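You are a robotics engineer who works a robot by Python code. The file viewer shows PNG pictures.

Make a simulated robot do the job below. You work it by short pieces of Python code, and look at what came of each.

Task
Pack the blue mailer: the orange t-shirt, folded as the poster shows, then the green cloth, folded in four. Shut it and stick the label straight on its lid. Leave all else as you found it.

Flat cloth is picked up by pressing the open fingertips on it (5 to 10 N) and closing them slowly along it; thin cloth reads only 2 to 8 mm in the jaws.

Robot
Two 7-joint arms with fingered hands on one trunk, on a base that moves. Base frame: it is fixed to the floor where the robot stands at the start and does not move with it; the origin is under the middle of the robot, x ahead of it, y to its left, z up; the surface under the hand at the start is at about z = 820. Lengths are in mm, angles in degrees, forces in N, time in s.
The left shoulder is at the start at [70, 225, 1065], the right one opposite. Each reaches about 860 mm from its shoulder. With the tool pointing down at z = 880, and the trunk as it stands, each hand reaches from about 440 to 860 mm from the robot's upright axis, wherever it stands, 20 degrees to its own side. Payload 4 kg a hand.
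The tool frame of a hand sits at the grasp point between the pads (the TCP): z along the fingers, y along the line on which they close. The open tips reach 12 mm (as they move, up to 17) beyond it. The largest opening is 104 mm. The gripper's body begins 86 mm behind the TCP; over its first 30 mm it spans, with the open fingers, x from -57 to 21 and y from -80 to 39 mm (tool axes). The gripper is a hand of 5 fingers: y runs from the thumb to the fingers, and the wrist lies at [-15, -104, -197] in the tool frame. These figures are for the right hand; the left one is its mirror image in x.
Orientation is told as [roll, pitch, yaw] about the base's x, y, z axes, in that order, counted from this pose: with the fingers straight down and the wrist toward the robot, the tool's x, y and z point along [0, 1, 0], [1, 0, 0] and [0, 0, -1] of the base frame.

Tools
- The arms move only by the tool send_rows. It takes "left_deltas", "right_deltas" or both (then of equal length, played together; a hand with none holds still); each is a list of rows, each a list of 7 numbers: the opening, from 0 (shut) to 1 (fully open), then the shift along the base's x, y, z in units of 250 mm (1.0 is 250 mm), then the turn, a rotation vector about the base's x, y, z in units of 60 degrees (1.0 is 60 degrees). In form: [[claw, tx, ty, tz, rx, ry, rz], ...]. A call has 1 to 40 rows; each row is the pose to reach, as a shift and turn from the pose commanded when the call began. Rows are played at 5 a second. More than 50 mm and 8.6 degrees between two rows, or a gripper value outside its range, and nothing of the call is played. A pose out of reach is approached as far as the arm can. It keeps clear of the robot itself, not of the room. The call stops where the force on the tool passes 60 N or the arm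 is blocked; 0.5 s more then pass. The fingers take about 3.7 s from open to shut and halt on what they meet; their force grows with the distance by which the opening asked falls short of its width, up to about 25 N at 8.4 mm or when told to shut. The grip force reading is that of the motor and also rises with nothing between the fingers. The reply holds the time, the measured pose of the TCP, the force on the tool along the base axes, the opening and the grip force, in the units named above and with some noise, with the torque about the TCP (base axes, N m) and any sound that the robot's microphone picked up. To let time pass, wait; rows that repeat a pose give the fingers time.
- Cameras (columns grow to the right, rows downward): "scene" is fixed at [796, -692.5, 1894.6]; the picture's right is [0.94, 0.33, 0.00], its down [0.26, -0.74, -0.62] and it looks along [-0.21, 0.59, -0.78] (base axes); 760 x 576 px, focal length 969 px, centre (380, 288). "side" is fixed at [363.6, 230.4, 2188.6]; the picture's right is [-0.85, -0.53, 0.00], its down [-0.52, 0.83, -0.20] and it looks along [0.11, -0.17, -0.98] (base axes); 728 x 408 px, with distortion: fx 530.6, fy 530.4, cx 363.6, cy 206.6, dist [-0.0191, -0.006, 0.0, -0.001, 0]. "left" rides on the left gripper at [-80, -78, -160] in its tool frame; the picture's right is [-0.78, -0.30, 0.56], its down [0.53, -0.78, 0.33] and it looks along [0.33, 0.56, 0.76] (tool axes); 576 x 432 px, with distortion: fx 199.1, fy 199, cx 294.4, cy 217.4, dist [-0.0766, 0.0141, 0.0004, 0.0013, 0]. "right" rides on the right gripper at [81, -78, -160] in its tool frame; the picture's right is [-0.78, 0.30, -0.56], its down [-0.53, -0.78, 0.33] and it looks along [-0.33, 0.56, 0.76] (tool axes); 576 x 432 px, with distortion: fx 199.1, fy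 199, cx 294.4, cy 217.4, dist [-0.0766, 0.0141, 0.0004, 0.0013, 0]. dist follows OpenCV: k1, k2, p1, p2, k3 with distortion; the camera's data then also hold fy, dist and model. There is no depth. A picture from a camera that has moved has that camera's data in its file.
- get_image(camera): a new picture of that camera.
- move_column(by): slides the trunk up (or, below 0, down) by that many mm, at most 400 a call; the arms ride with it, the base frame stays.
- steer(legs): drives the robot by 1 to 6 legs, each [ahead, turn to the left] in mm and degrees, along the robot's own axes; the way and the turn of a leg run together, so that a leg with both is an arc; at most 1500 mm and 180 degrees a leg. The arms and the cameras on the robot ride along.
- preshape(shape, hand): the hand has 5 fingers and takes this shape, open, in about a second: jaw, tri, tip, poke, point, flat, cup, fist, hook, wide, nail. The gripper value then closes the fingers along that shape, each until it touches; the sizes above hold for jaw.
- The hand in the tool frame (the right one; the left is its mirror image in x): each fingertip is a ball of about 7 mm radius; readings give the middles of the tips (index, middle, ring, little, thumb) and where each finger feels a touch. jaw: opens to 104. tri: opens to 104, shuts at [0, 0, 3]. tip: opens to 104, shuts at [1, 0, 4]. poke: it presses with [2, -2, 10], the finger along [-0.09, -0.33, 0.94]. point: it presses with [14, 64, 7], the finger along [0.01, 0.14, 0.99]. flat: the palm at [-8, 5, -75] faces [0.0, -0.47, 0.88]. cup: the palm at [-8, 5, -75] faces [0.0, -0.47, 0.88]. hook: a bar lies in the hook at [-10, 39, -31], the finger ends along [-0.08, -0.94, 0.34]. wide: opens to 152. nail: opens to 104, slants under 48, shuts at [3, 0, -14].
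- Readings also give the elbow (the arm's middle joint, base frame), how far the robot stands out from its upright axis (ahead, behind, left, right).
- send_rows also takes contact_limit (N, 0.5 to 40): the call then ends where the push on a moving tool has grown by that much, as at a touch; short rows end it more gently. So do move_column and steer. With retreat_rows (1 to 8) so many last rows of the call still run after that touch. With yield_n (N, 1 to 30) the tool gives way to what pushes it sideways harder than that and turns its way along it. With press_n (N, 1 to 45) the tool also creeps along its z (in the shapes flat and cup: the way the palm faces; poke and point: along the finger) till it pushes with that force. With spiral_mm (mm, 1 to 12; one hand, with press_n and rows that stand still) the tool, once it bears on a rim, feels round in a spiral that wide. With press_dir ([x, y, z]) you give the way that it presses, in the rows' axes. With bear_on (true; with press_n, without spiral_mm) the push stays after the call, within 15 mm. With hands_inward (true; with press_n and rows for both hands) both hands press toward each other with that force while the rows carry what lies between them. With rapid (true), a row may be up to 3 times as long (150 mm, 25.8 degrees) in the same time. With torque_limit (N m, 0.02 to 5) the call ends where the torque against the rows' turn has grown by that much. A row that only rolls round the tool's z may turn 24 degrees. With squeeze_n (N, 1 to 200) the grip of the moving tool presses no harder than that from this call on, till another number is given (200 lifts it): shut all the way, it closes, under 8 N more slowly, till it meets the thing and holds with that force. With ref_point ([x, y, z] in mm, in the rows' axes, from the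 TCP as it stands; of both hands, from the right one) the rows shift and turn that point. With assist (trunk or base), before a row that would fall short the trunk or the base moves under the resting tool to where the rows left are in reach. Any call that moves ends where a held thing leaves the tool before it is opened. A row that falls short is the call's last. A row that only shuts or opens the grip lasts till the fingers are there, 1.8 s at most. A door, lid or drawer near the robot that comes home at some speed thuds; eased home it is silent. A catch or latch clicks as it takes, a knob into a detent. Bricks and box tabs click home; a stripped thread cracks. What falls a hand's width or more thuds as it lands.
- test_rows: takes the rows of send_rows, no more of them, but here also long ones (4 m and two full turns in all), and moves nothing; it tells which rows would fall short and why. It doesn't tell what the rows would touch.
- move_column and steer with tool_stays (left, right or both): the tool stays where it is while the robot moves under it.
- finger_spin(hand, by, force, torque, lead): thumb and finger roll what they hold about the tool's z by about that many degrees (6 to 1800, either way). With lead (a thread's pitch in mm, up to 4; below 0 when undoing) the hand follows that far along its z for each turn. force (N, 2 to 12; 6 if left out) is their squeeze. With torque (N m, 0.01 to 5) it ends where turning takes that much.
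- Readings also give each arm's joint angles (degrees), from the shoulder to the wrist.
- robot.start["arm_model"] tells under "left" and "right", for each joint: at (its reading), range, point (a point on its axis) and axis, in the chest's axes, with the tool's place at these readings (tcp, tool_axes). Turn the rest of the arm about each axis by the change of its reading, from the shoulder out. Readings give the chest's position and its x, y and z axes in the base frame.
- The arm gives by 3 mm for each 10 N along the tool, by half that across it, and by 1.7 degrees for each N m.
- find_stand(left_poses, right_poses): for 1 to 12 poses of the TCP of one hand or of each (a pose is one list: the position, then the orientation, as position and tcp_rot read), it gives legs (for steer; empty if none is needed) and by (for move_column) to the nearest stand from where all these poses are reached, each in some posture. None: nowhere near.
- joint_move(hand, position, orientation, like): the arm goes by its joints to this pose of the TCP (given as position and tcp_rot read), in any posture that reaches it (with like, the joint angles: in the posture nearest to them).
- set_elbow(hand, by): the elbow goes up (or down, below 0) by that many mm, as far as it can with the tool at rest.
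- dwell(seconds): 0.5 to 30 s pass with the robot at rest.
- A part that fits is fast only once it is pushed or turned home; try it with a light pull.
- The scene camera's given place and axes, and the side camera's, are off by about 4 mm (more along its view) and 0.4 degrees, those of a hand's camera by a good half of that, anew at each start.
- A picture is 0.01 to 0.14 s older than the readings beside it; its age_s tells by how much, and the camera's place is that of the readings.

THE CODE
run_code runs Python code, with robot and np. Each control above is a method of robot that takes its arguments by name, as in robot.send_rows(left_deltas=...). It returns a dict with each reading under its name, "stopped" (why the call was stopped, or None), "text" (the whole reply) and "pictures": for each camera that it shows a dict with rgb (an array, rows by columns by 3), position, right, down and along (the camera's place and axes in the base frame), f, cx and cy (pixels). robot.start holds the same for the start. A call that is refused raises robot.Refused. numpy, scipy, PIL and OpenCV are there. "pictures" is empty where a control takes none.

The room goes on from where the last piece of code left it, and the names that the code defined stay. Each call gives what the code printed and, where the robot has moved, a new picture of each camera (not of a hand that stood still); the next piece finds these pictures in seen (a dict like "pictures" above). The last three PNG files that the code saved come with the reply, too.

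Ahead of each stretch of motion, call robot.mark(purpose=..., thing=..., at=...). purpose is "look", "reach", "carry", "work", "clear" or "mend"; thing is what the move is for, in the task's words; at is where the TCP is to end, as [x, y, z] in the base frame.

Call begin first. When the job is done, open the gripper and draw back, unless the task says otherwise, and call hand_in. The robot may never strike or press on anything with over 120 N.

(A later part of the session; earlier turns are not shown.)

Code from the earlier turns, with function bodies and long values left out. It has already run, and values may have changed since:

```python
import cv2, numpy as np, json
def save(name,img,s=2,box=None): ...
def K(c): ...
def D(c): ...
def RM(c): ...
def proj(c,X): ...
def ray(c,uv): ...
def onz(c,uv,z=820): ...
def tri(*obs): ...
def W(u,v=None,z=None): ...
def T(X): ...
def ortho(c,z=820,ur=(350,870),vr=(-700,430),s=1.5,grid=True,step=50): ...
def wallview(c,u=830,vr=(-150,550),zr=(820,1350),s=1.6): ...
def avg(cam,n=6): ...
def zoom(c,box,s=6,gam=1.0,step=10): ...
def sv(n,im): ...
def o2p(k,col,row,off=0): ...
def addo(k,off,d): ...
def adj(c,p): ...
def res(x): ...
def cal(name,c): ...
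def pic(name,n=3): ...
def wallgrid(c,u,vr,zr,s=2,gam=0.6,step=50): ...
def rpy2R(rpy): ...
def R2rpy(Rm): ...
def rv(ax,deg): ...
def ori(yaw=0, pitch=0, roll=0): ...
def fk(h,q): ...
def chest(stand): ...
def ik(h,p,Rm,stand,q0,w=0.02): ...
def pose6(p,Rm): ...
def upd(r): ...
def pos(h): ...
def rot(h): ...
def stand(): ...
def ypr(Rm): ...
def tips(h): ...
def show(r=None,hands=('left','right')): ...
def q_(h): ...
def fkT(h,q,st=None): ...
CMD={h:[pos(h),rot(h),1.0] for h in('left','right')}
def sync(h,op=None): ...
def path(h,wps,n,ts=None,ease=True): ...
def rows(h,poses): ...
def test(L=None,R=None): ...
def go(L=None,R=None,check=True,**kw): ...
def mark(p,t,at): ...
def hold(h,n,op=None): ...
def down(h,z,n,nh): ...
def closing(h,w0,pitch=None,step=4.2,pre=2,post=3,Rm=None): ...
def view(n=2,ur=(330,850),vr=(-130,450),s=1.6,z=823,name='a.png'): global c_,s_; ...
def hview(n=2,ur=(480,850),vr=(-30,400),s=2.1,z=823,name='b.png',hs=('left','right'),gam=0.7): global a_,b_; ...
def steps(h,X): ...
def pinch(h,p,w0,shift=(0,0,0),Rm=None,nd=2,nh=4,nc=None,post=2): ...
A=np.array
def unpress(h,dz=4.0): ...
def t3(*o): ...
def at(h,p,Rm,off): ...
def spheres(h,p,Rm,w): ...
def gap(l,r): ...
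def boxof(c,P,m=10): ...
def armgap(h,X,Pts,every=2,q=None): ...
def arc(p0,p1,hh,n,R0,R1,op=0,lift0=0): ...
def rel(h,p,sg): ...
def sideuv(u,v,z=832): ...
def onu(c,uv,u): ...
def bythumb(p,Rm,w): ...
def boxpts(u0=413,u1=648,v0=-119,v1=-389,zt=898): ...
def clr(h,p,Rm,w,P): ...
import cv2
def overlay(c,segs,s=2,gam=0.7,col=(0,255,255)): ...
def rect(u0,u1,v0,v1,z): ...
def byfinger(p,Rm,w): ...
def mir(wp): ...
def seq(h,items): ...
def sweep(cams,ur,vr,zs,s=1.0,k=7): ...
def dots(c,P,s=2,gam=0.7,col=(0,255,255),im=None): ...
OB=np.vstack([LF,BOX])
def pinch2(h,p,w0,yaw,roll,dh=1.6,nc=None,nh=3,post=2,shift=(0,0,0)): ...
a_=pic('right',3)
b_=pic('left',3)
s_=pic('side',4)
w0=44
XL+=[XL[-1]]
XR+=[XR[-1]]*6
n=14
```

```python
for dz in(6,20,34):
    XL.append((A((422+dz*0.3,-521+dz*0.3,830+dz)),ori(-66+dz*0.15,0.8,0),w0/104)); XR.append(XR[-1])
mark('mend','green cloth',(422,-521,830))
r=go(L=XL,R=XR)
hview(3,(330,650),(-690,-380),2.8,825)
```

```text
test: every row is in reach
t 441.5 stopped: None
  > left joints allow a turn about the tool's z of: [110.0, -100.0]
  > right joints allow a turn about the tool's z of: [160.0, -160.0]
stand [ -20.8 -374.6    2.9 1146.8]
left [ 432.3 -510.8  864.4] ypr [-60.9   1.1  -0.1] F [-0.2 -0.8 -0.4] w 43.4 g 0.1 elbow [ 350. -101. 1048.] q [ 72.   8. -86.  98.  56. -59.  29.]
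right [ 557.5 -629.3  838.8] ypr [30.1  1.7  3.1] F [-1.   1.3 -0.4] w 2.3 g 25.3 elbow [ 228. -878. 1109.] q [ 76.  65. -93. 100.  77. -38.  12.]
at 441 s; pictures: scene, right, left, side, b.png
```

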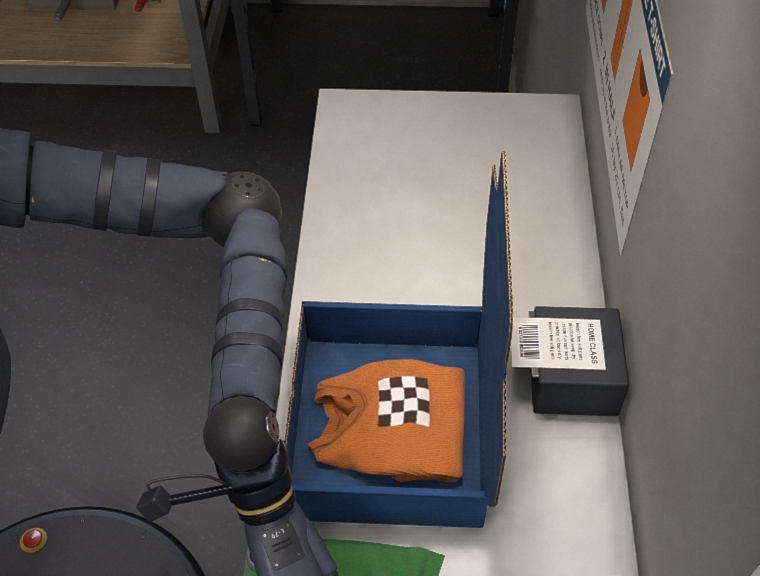

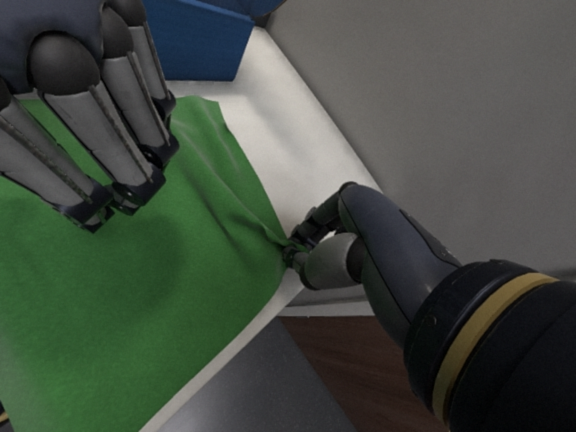

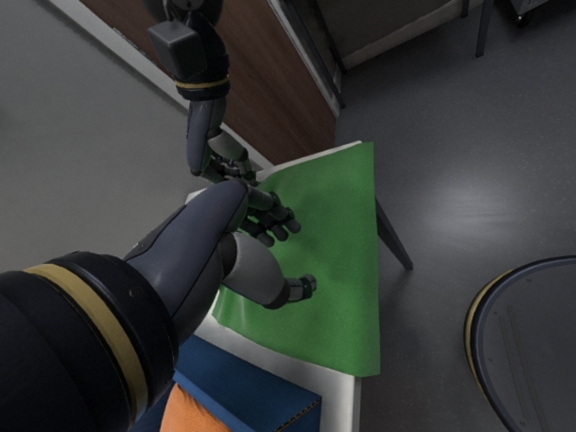

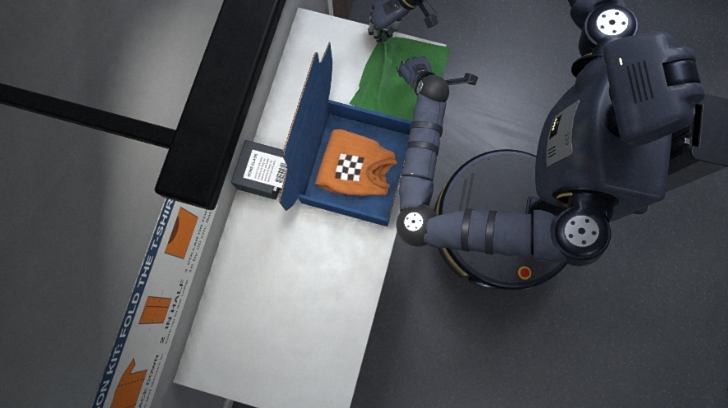

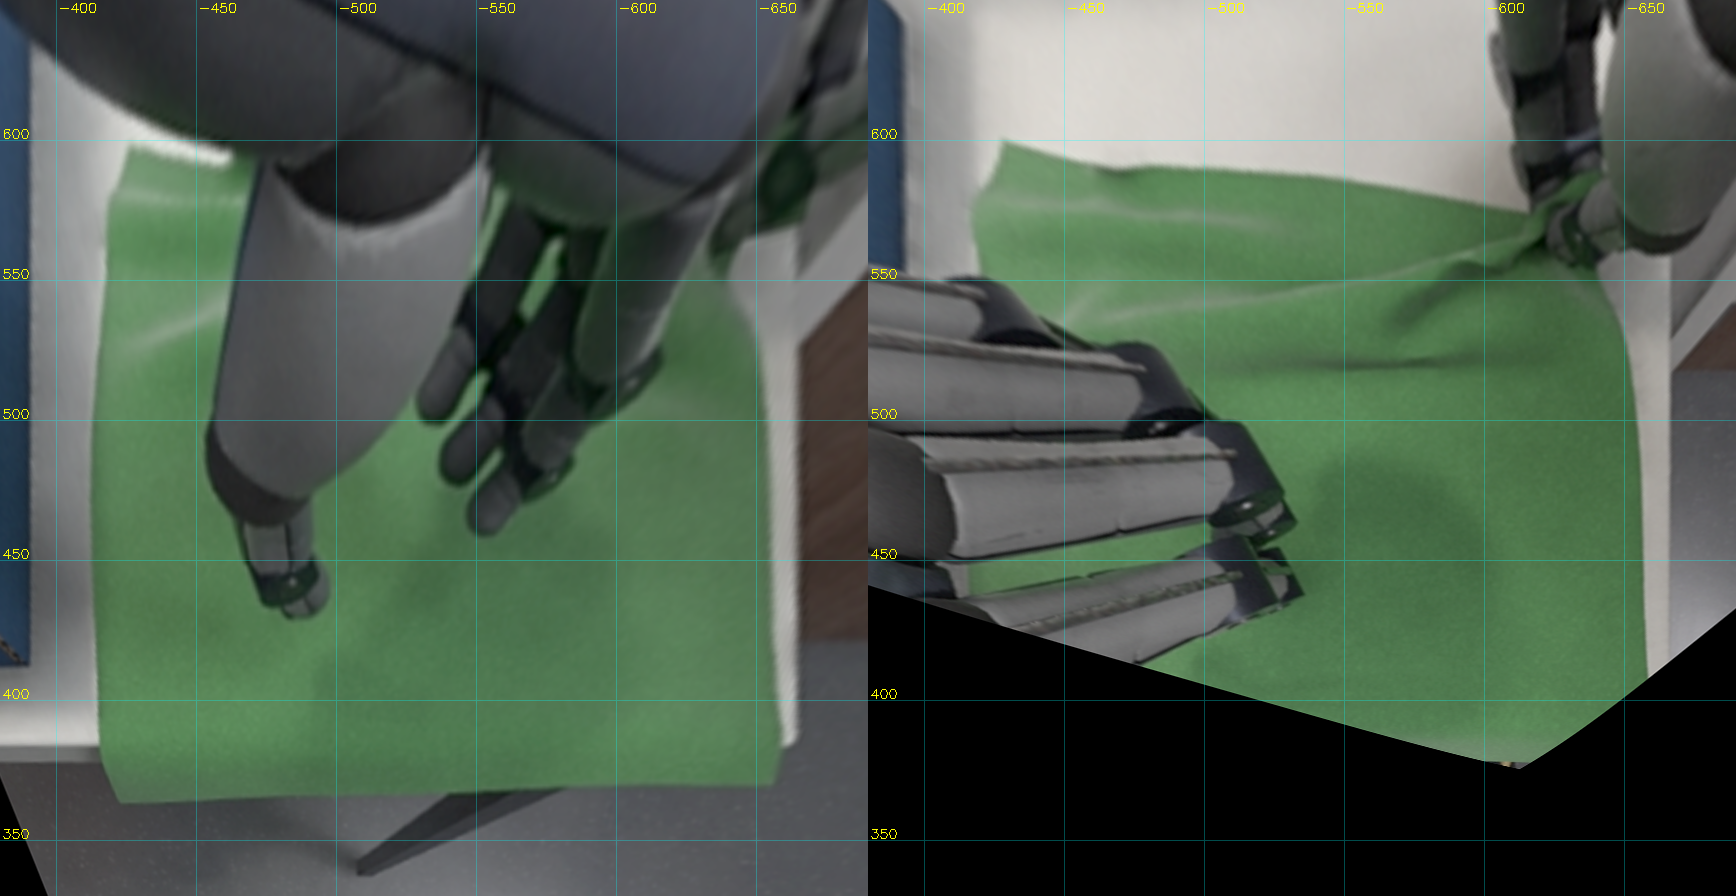

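```python
sync('left',44/104); sync('right',0.0)
# right: reverse pinch, thumb nearly still
th0=spheres('right',(557,-629,831),ori(28,0.5,2),2)[0][24]
wr=[((557,-629,835),ori(29,1,3),0),((557,-629,830.5),ori(27,0.5,2),0)]
n=12
for i in range(1,n+1):
    s=i/n; w=54*s
    p,Rm,_=bythumb((th0[0]-8*s,th0[1],827.6),ori(27-15*min(1,2*s),0.2,2),w); wr.append((p,Rm,w))
p,Rm,w=wr[-1]
wr+=[(p+A((1,0,7)),Rm,w),(p+A((0,0,24)),ori(13,3,2),w),(p+A((-10,0,42)),ori(14,7,2),w)]
XR=seq('right',wr)
RLc=ori(-20,44,0);RRc=ori(28,44,0)
XL=path('left',[((385,-480,872),ori(-42,16,0),52),bythumb((325,-448,822),ori(-26,36,0),60),bythumb((335,-452,788),RLc,60)],len(XR))
print([float(gap((a[0],a[1],a[2]*104),(b[0],b[1],b[2]*104))[0]) for a,b in zip(XL,XR)],min(clr('left',x[0],x[1],x[2]*104,OB)[0] for x in XL),steps('left',XL),steps('right',XR))
def lowz(h,X,u0=380):
    out=[]
    for p,Rm,o in X:
        S,rr=spheres(h,p,Rm,o*104); m=(S[:,0]+rr>u0)
        out.append(int((S[m,2]-rr[m]).min()) if m.any() else None)
    return out
print(lowz('left',XL,360))
mark('mend','green cloth',wr[-4][0])
r=go(L=XL,R=XR)
hview(3,(330,650),(-690,-380),2.8,825)
```

```text
[48.4, 45.6, 49.7, 56.3, 62.0, 67.0, 73.3, 81.6, 92.7, 104.7, 116.1, 126.0, 133.5, 139.5, 149.1, 157.7, 161.4] 36 (np.float64(9.8), np.float64(4.5)) (np.float64(20.6), np.float64(4.1))
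[853, 854, 855, 855, 855, 853, 852, 849, 870, 868, 865, 862, 858, 852, 844, 837, 831]
test: every row is in reach
t 445.4 stopped: None
  > left joints allow a turn about the tool's z of: [130.0, -70.0]
  > right joints allow a turn about the tool's z of: [140.0, -190.0]
stand [ -20.3 -374.4    2.9 1146.8]
left [ 358.7 -460.2  814.7] ypr [-20.3  43.5   0.1] F [-0.1 -0.9  1. ] w 58.3 g 0.0 elbow [235. -71. 893.] q [  39.   15. -104.  117.  -46.  -85.   87.]
right [ 565.4 -624.8  872.7] ypr [13.7  7.   1.9] F [-2.9  1.1 -2.5] w 54.6 g 0.1 elbow [ 221. -882. 1112.] q [ 77.  66. -90. 109.  51. -44.  48.]
at 445 s; pictures: scene, right, left, side, b.png
```

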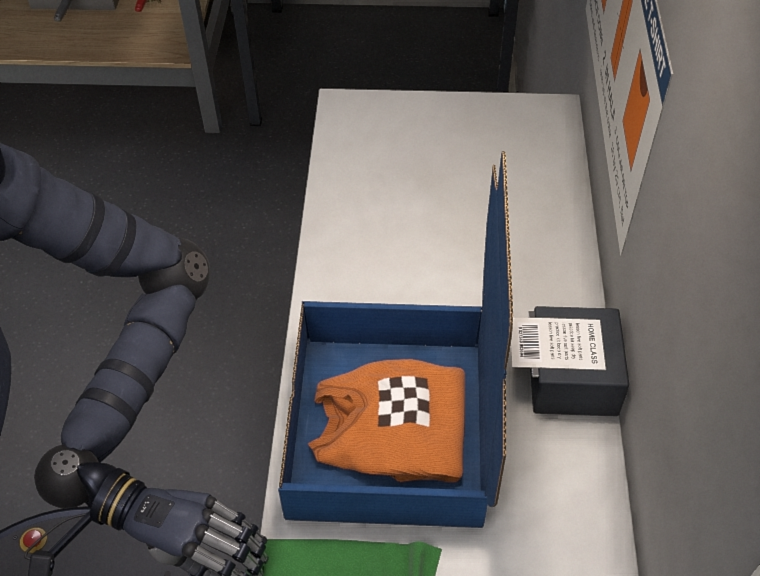

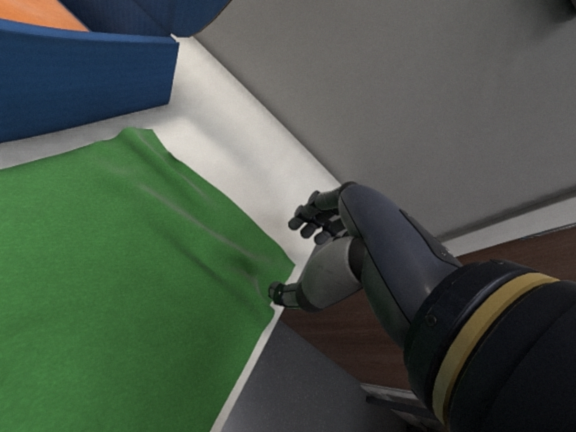

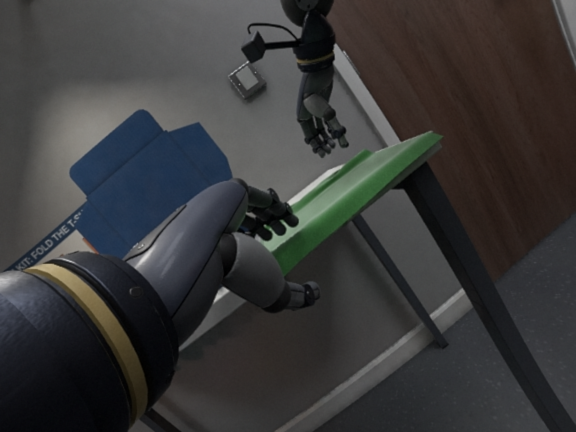

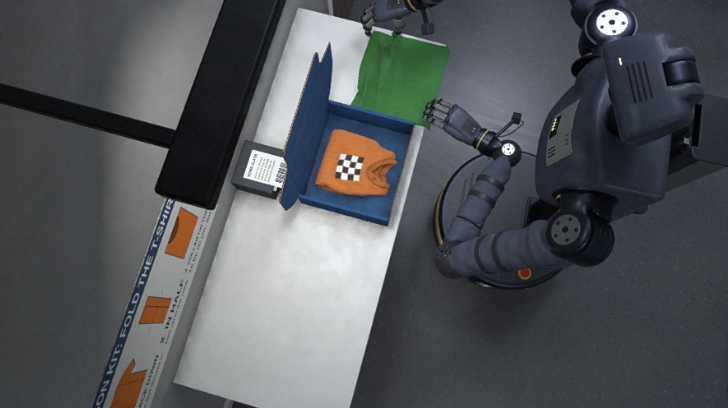

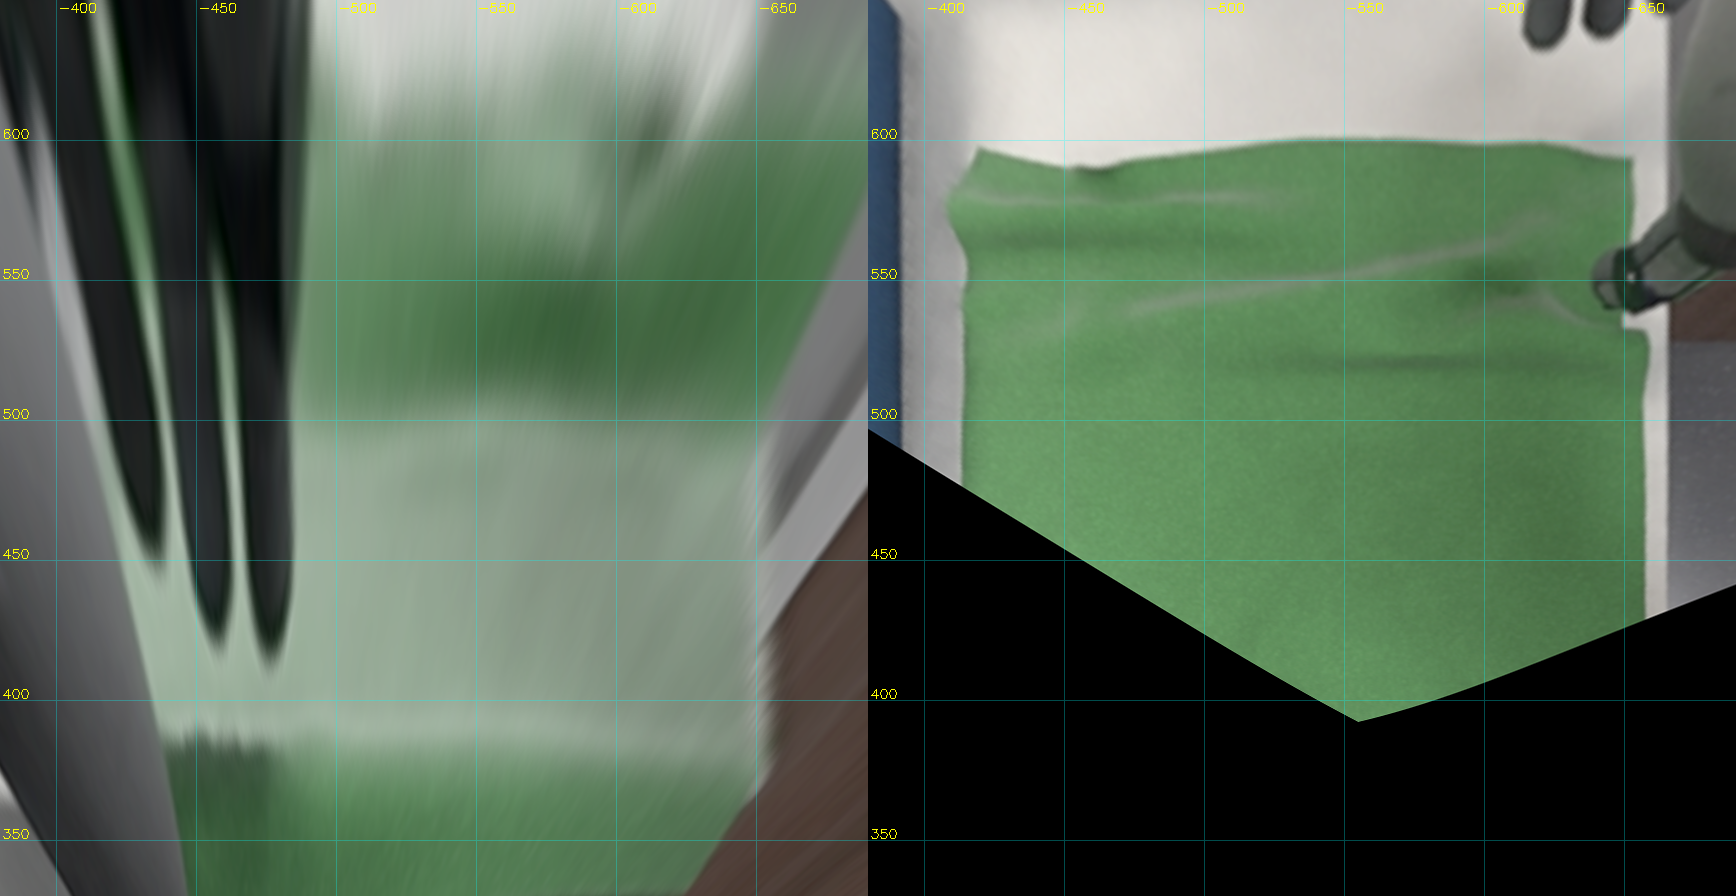

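```python
s_=pic('side',4);b_=pic('left',4)
sv('a.png',np.hstack([zoom(b_,(260,110,460,320),4.3,0.55),cv2.resize(zoom(s_,(395,25,470,140),8,0.7),(589,903))]))
sv('b.png',ortho(s_,815,(330,650),(-690,-380),2.8))
print(T(b_['position']))
```

```text
[ 175.3 -479.6  875.1]
at 445 s; pictures: a.png, b.png
```

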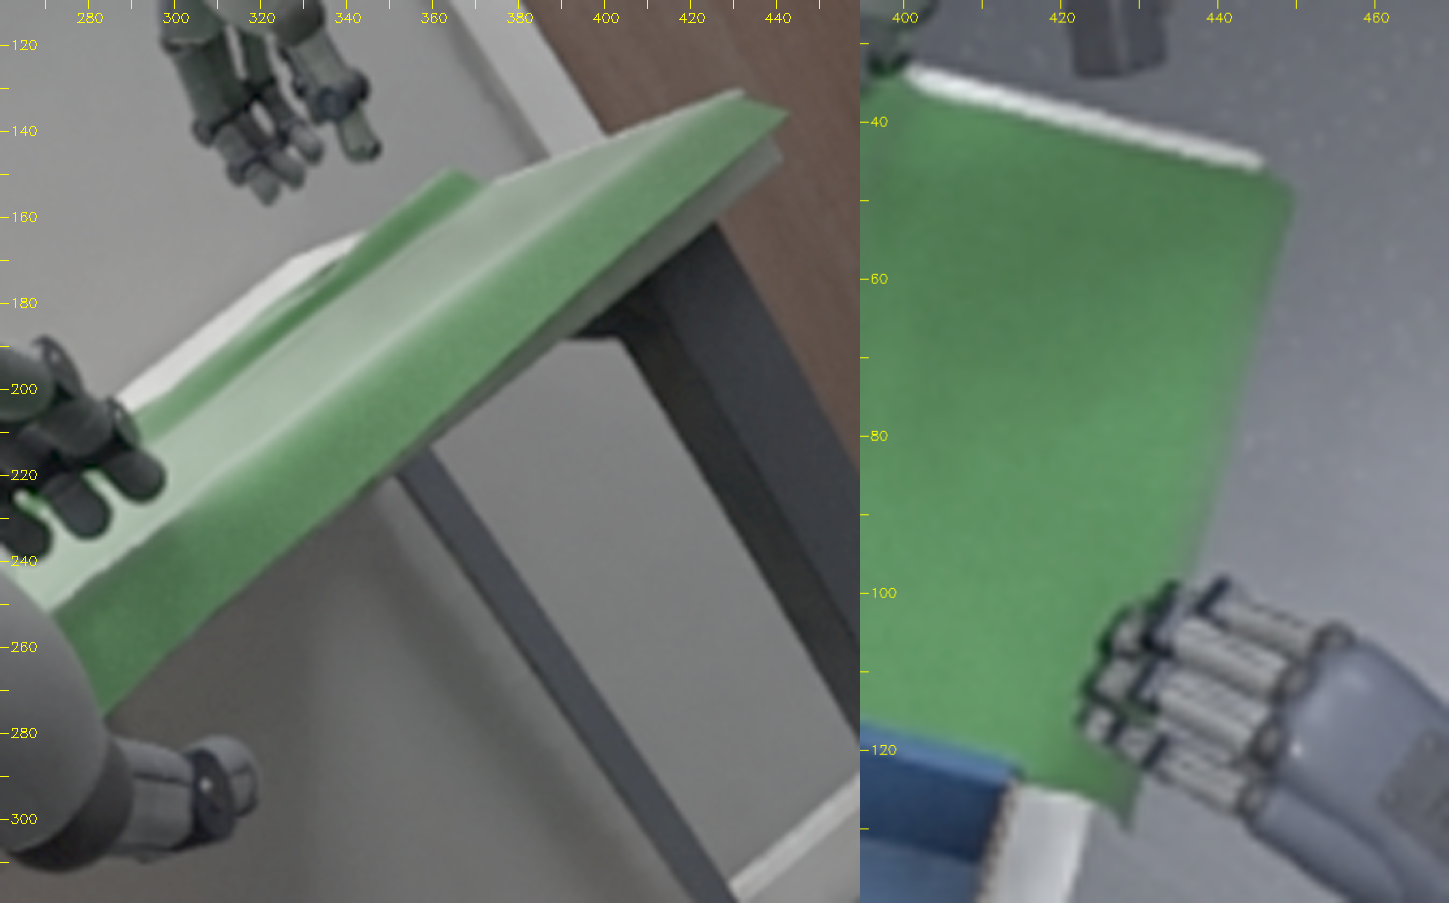

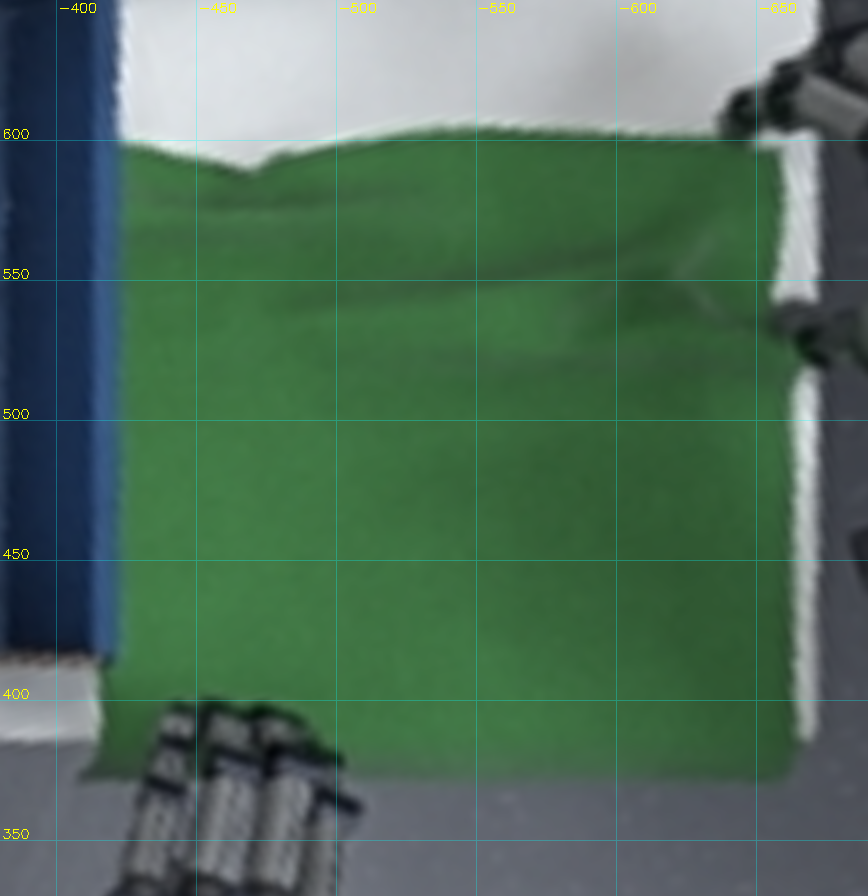

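```python
for uv in((284,276),(352,217),(443,136)): print(onu(b_,uv,372))
sync('left',60/104); sync('right',54/104)
XR=path('right',[((470,-628,885),ori(19,20,1),60),bythumb((345,-640,850),ori(26,38,0),60),bythumb((336,-640,806),RRc,60),bythumb((352,-640,787),RRc,60),bythumb((376,-640,788),RRc,60)],16)
XL=hold('left',10)+path('left',[bythumb((376,-452,786),RLc,60)],6)
print(lowz('right',XR,362),lowz('left',XL,362),steps('right',XR))
print(min(float(gap((a[0],a[1],a[2]*104),(b[0],b[1],b[2]*104))[0]) for a,b in zip(XL,XR)),min(clr('left',x[0],x[1],x[2]*104,OB)[0] for x in XL))
for h,X in(('left',XL),('right',XR)): print(spheres(h,X[-1][0],X[-1][1],60)[0][[0,5,10,15,24]].round().tolist())
mark('reach','green cloth',((XL[-1][0]+XR[-1][0])/2))
r=go(L=XL,R=XR)
a_=pic('right',2);b_=pic('left',2)
sv('a.png',np.hstack([zoom(b_,(220,130,460,340),4,0.55),zoom(a_,(130,130,370,340),4,0.55)]))
```

```text
[ 372.  -434.7  799.3]
[ 372.  -528.4  804.4]
[ 372.  -662.9  811.5]
[859, 860, 862, 862, 862, 861, 858, 854, 849, 887, 878, 856, 839, 830, 778, 779] [829, 829, 829, 829, 829, 829, 829, 829, 829, 829, 829, 829, 778, 778, 777, 777] (np.float64(27.2), np.float64(4.4))
99.9 13
[[424.0, -476.0, 837.0], [430.0, -460.0, 837.0], [434.0, -443.0, 839.0], [431.0, -426.0, 848.0], [376.0, -452.0, 786.0]]
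[[420.0, -610.0, 839.0], [428.0, -625.0, 839.0], [435.0, -641.0, 841.0], [434.0, -658.0, 850.0], [376.0, -640.0, 788.0]]
test: every row is in reach
t 449.1 stopped: None
  > left joints allow a turn about the tool's z of: [140.0, -70.0]
  > right joints allow a turn about the tool's z of: [160.0, -40.0]
stand [ -20.7 -374.5    2.9 1147.1]
left [ 399.  -461.   813.9] ypr [-19.9  44.2   0.1] F [-2.8 -0.6 -0.5] w 58.3 g 0.0 elbow [250. -68. 906.] q [  43.   15. -102.  113.  -43.  -81.   90.]
right [ 397.9 -628.6  815.7] ypr [28.3 44.1 -0.1] F [-3.7  1.7 -2.6] w 60.0 g 0.0 elbow [ 107. -921. 1114.] q [  53.   85. -114.  123.  -88.  -46.  147.]
at 449 s; pictures: scene, right, left, side, a.png
```

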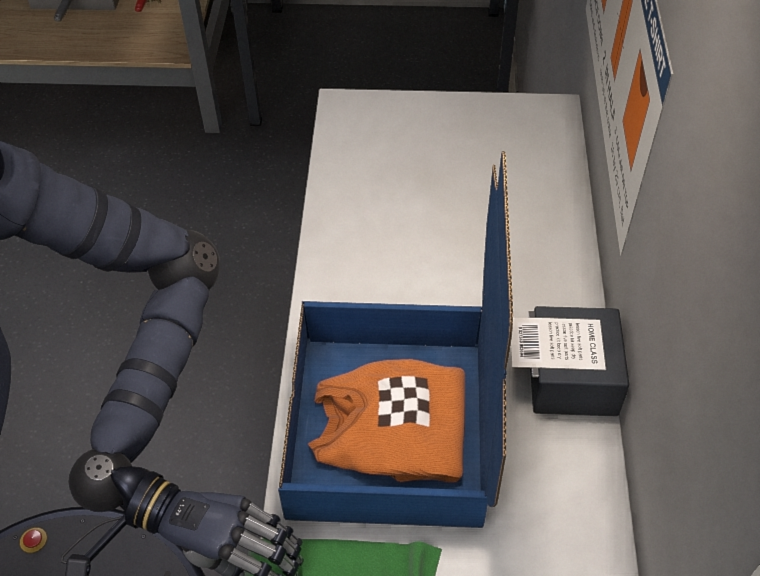

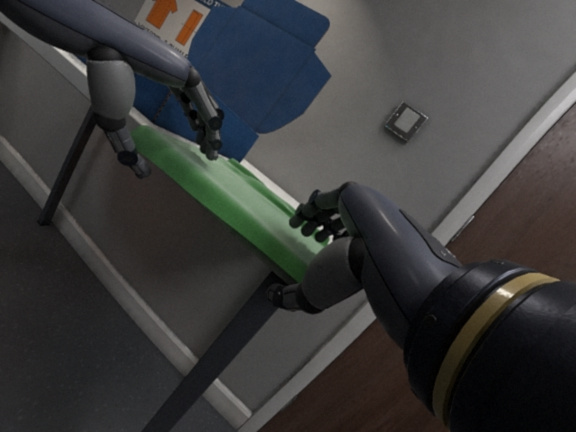

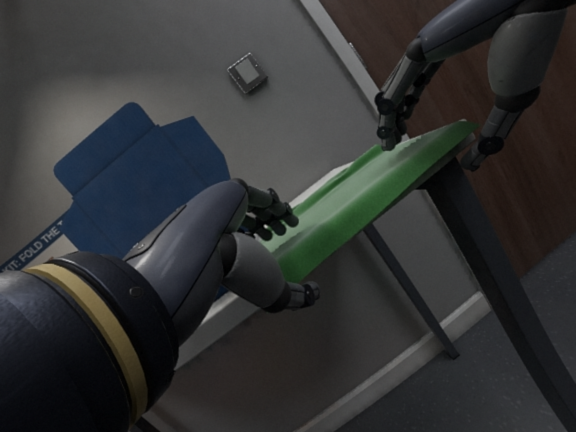

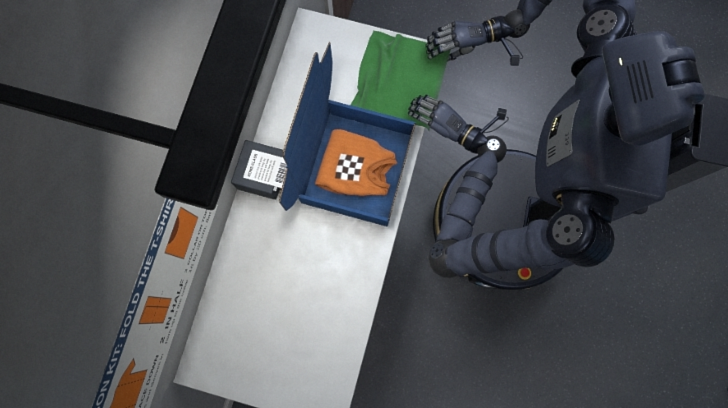

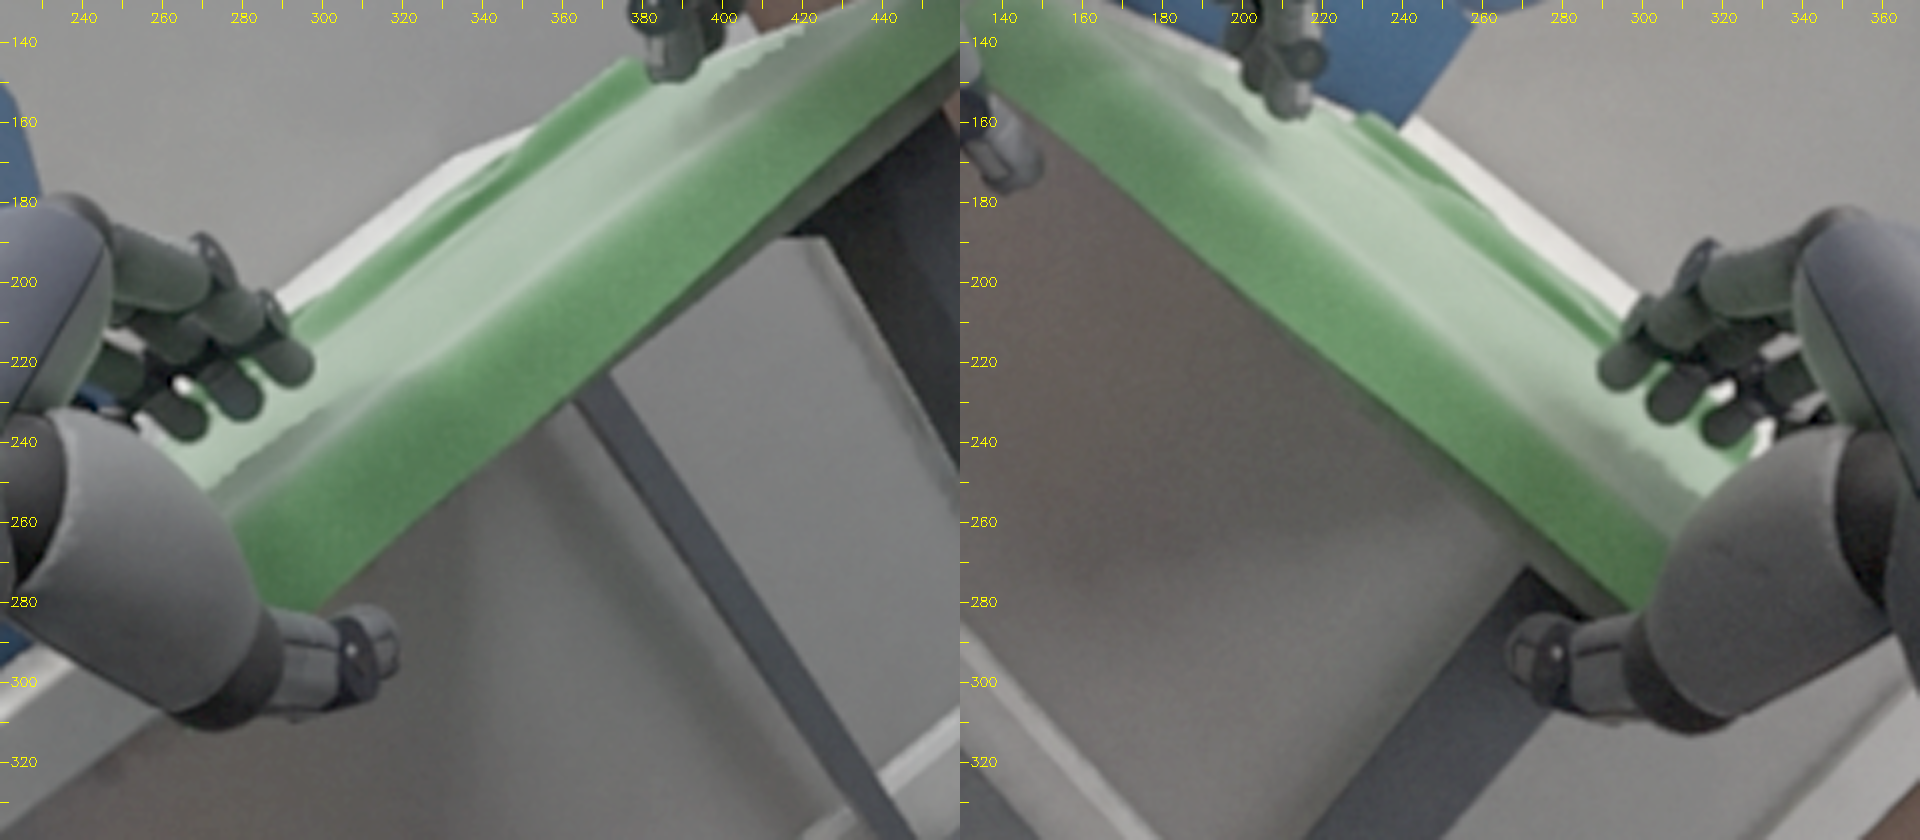

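```python
TL=[(380,789,60),(377,795,58),(371,802,54),(368,812,49),(371,823,44),(378,829,39),(383,831,34),(384,831,28),(384,831,22),(384,831,16),(384,831,10),(384,831,5),(384,831,0),(384,831,0),(384,831,0)]
TR=[(378,792,60),(378,799,58),(375,806,54),(372,814,49),(374,823,44),(380,829,39),(385,831,34),(386,831,28),(386,831,22),(386,831,16),(386,831,10),(386,831,5),(386,831,0),(386,831,0),(386,831,0)]
XL=seq('left',[bythumb((u,-454,z),RLc,w) for u,z,w in TL]);XR=seq('right',[bythumb((u,-638,z),RRc,w) for u,z,w in TR])
print(min(clr('left',x[0],x[1],x[2]*104,OB)[0] for x in XL),lowz('left',XL,387))
mark('work','green cloth',((XL[-1][0]+XR[-1][0])/2))
r=go(L=XL,R=XR)
a_=pic('right',2);b_=pic('left',2)
sv('a.png',np.hstack([zoom(b_,(220,100,460,310),4,0.55),zoom(a_,(120,100,360,310),4,0.55)]))
view(2,(330,650),(-690,-380),2.6,825,name='b.png')
```

```text
13 [780, 836, 840, 847, 854, 857, 822, 822, 822, 822, 822, 822, 822, 822, 822]
test: every row is in reach
t 452.6 stopped: None
  > left_mean force: [-0.08, -3.32, 0.26]
  > right_mean force: [-6.95, 0.48, -1.66]
  > right_touch: [-, -, -, -, [-2.9, -15.3, 10.7]]
  > left joints allow a turn about the tool's z of: [140.0, -70.0]
  > right joints allow a turn about the tool's z of: [80.0, -40.0]
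stand [ -21.4 -374.4    2.9 1147. ]
left [ 386.3 -455.5  838.2] ypr [-19.9  44.2   0.1] F [-1.  -2.8  0. ] w 0.0 g 25.3 elbow [250. -64. 908.] q [  43.   16. -101.  118.  -42.  -84.   86.]
right [ 386.8 -637.1  837.9] ypr [28.1 43.9  0.1] F [-7.7  2.  -2.1] w 21.0 g 4.8 elbow [  83. -925. 1133.] q [  53.   91. -113.  127.  -89.  -44.  148.]
at 458 s; pictures: scene, right, left, side, a.png, b.png
```

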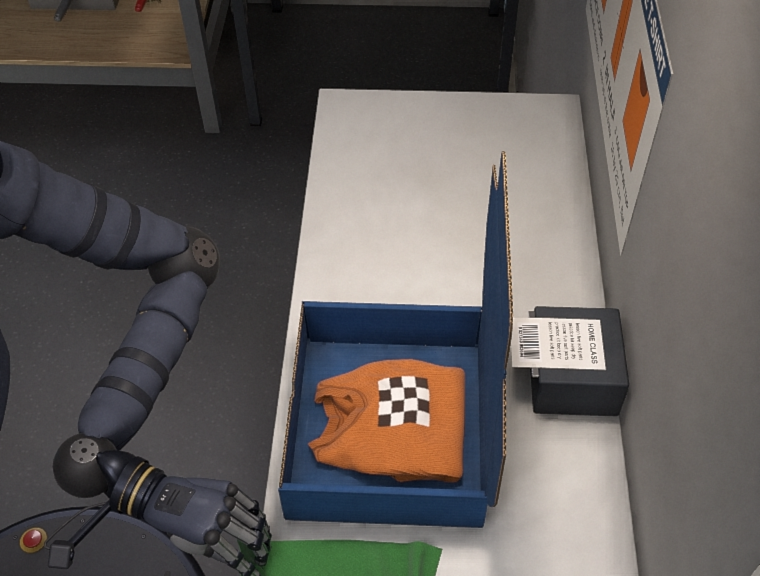

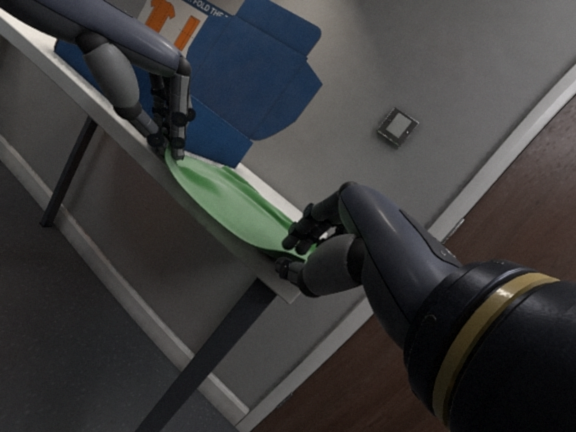

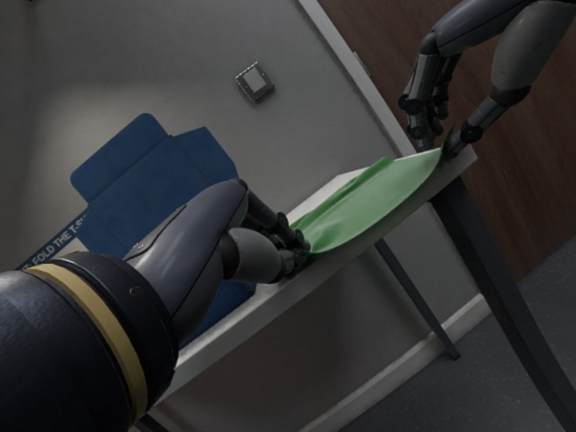

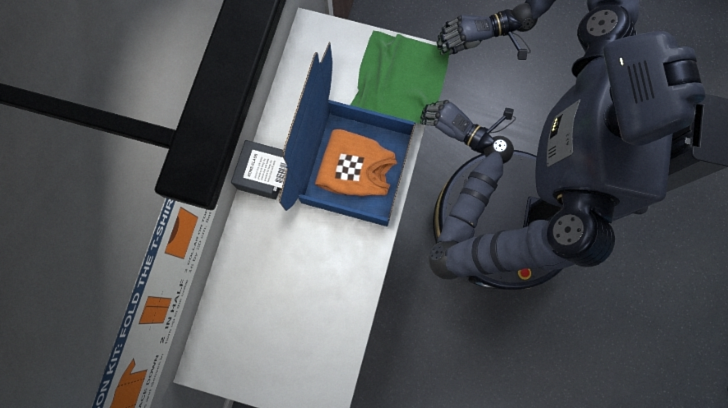

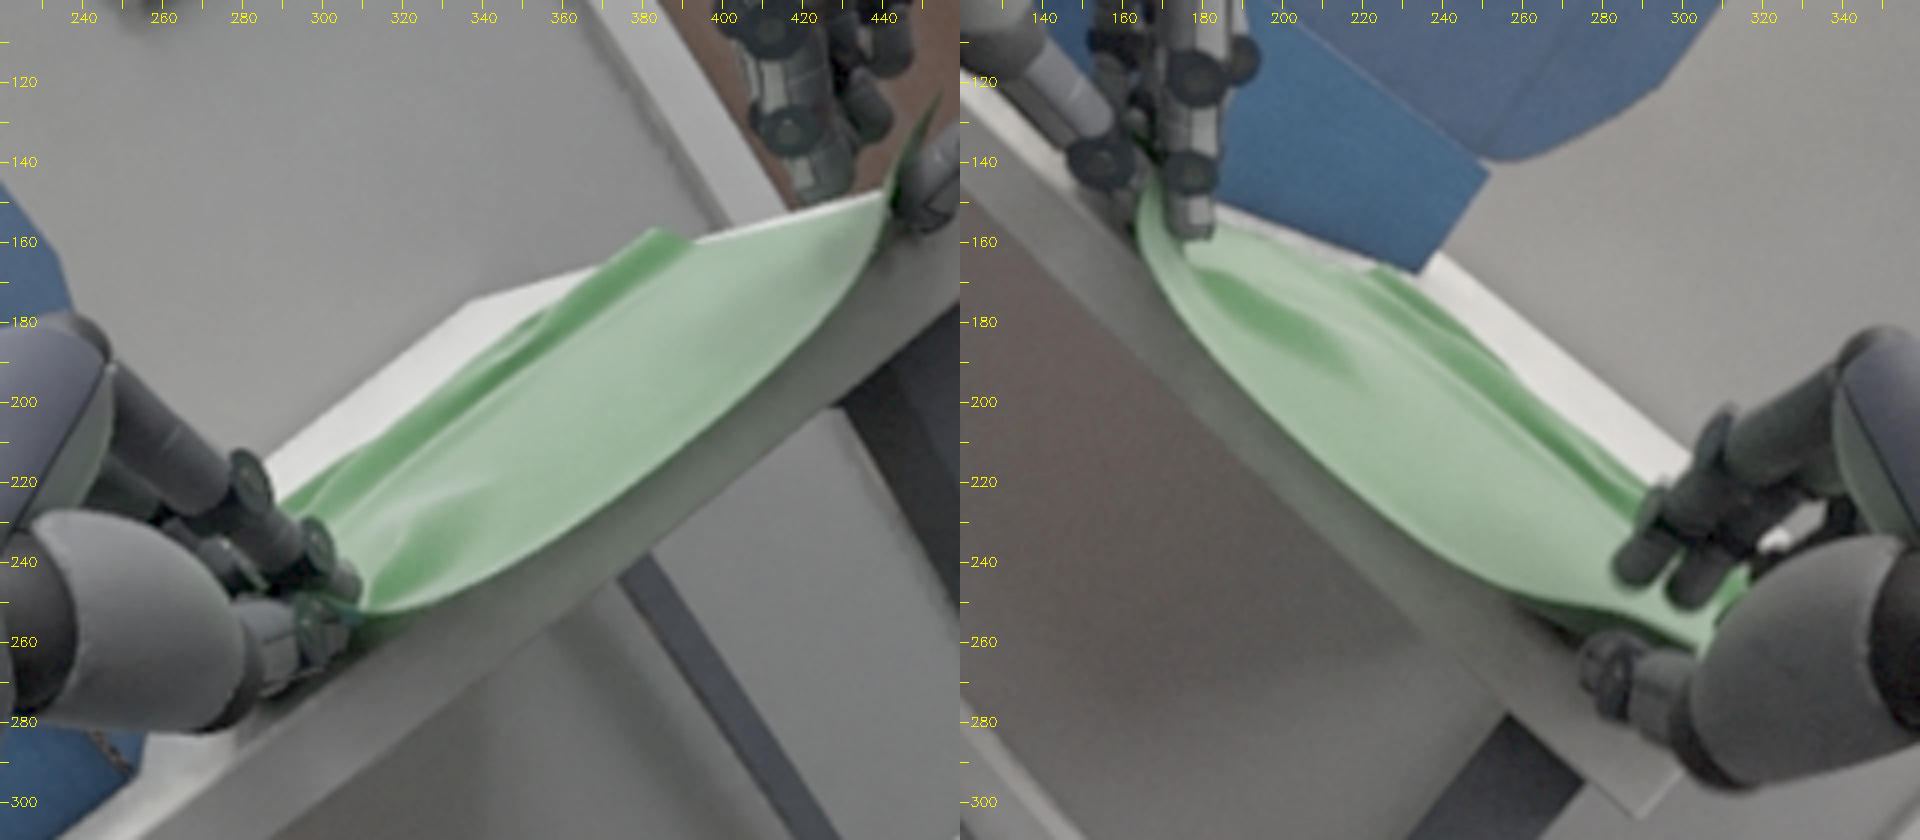

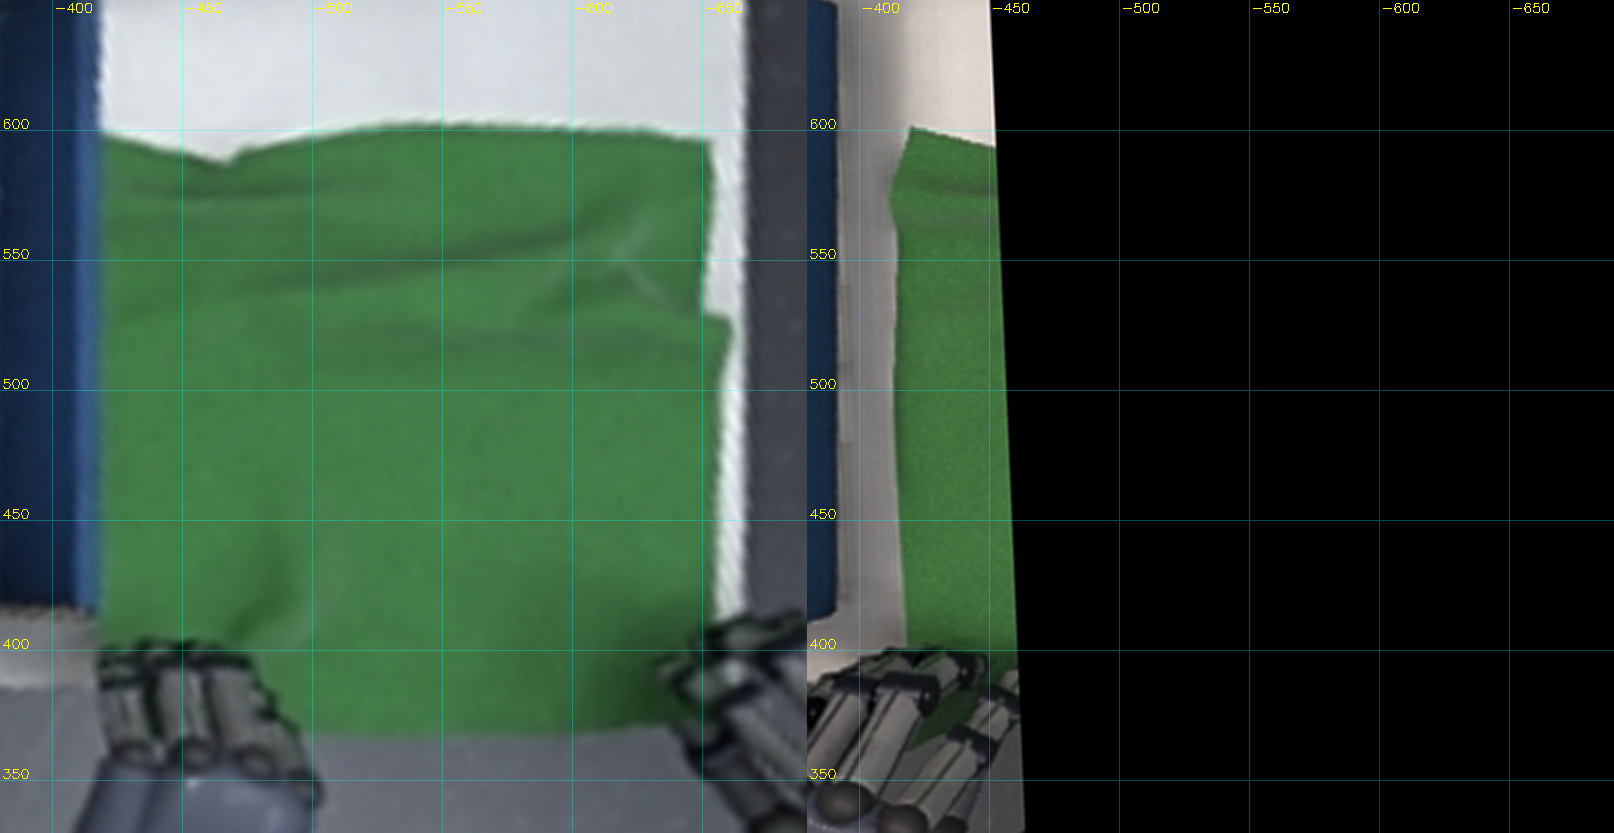

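```python
print(tips('right'),CMD['right'][0])
p=CMD['right'][0].copy()
XR=seq('right',[(p+A((-4,0,4)),RRc,21),(p+A((-4,0,9)),RRc,21),(p+A((-2,0,11)),RRc,19),(p+A((1,0,10)),RRc,14),(p+A((2,0,8)),RRc,9),(p+A((1,0,6)),RRc,4),(p+A((0,0,5)),RRc,0),(p+A((0,0,5)),RRc,0),(p+A((0,0,5)),RRc,0)])
r=go(R=XR)
a_=pic('right',2);b_=pic('left',2)
sv('a.png',np.hstack([zoom(b_,(260,80,500,290),4,0.55),zoom(a_,(120,100,360,310),4,0.55)]))
print(tips('right'),tips('left'))
```

```text
[[ 394.1 -625.6  845.5]
 [ 405.3 -639.   848.9]
 [ 408.3 -656.7  847.3]
 [ 410.3 -674.1  857.6]
 [ 378.1 -638.4  826.7]] [ 388.9 -636.5  837.7]
test: every row is in reach
t 462.5 stopped: None
  > left_mean force: [-0.15, -2.66, -0.6]
  > right_mean force: [-1.77, 0.2, -2.29]
  > right joints allow a turn about the tool's z of: [70.0, -40.0]
stand [ -20.9 -374.4    2.9 1147. ]
right [ 388.6 -637.3  842.5] ypr [28.3 44.1 -0.1] F [-1.6  0.7 -2.2] w 0.0 g 16.4 elbow [  81. -926. 1135.] q [  53.   91. -112.  128.  -89.  -43.  148.]
[[ 390.4 -627.7  841.5]
 [ 399.7 -643.8  840.9]
 [ 402.9 -662.4  841.1]
 [ 401.9 -678.4  852.1]
 [ 388.  -639.1  834.5]] [[ 388.9 -465.   836.8]
 [ 393.  -443.8  835.7]
 [ 396.3 -429.9  837.4]
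 [ 395.  -413.1  848.4]
 [ 386.8 -454.3  833.5]]
at 463 s; pictures: scene, right, side, a.png
```

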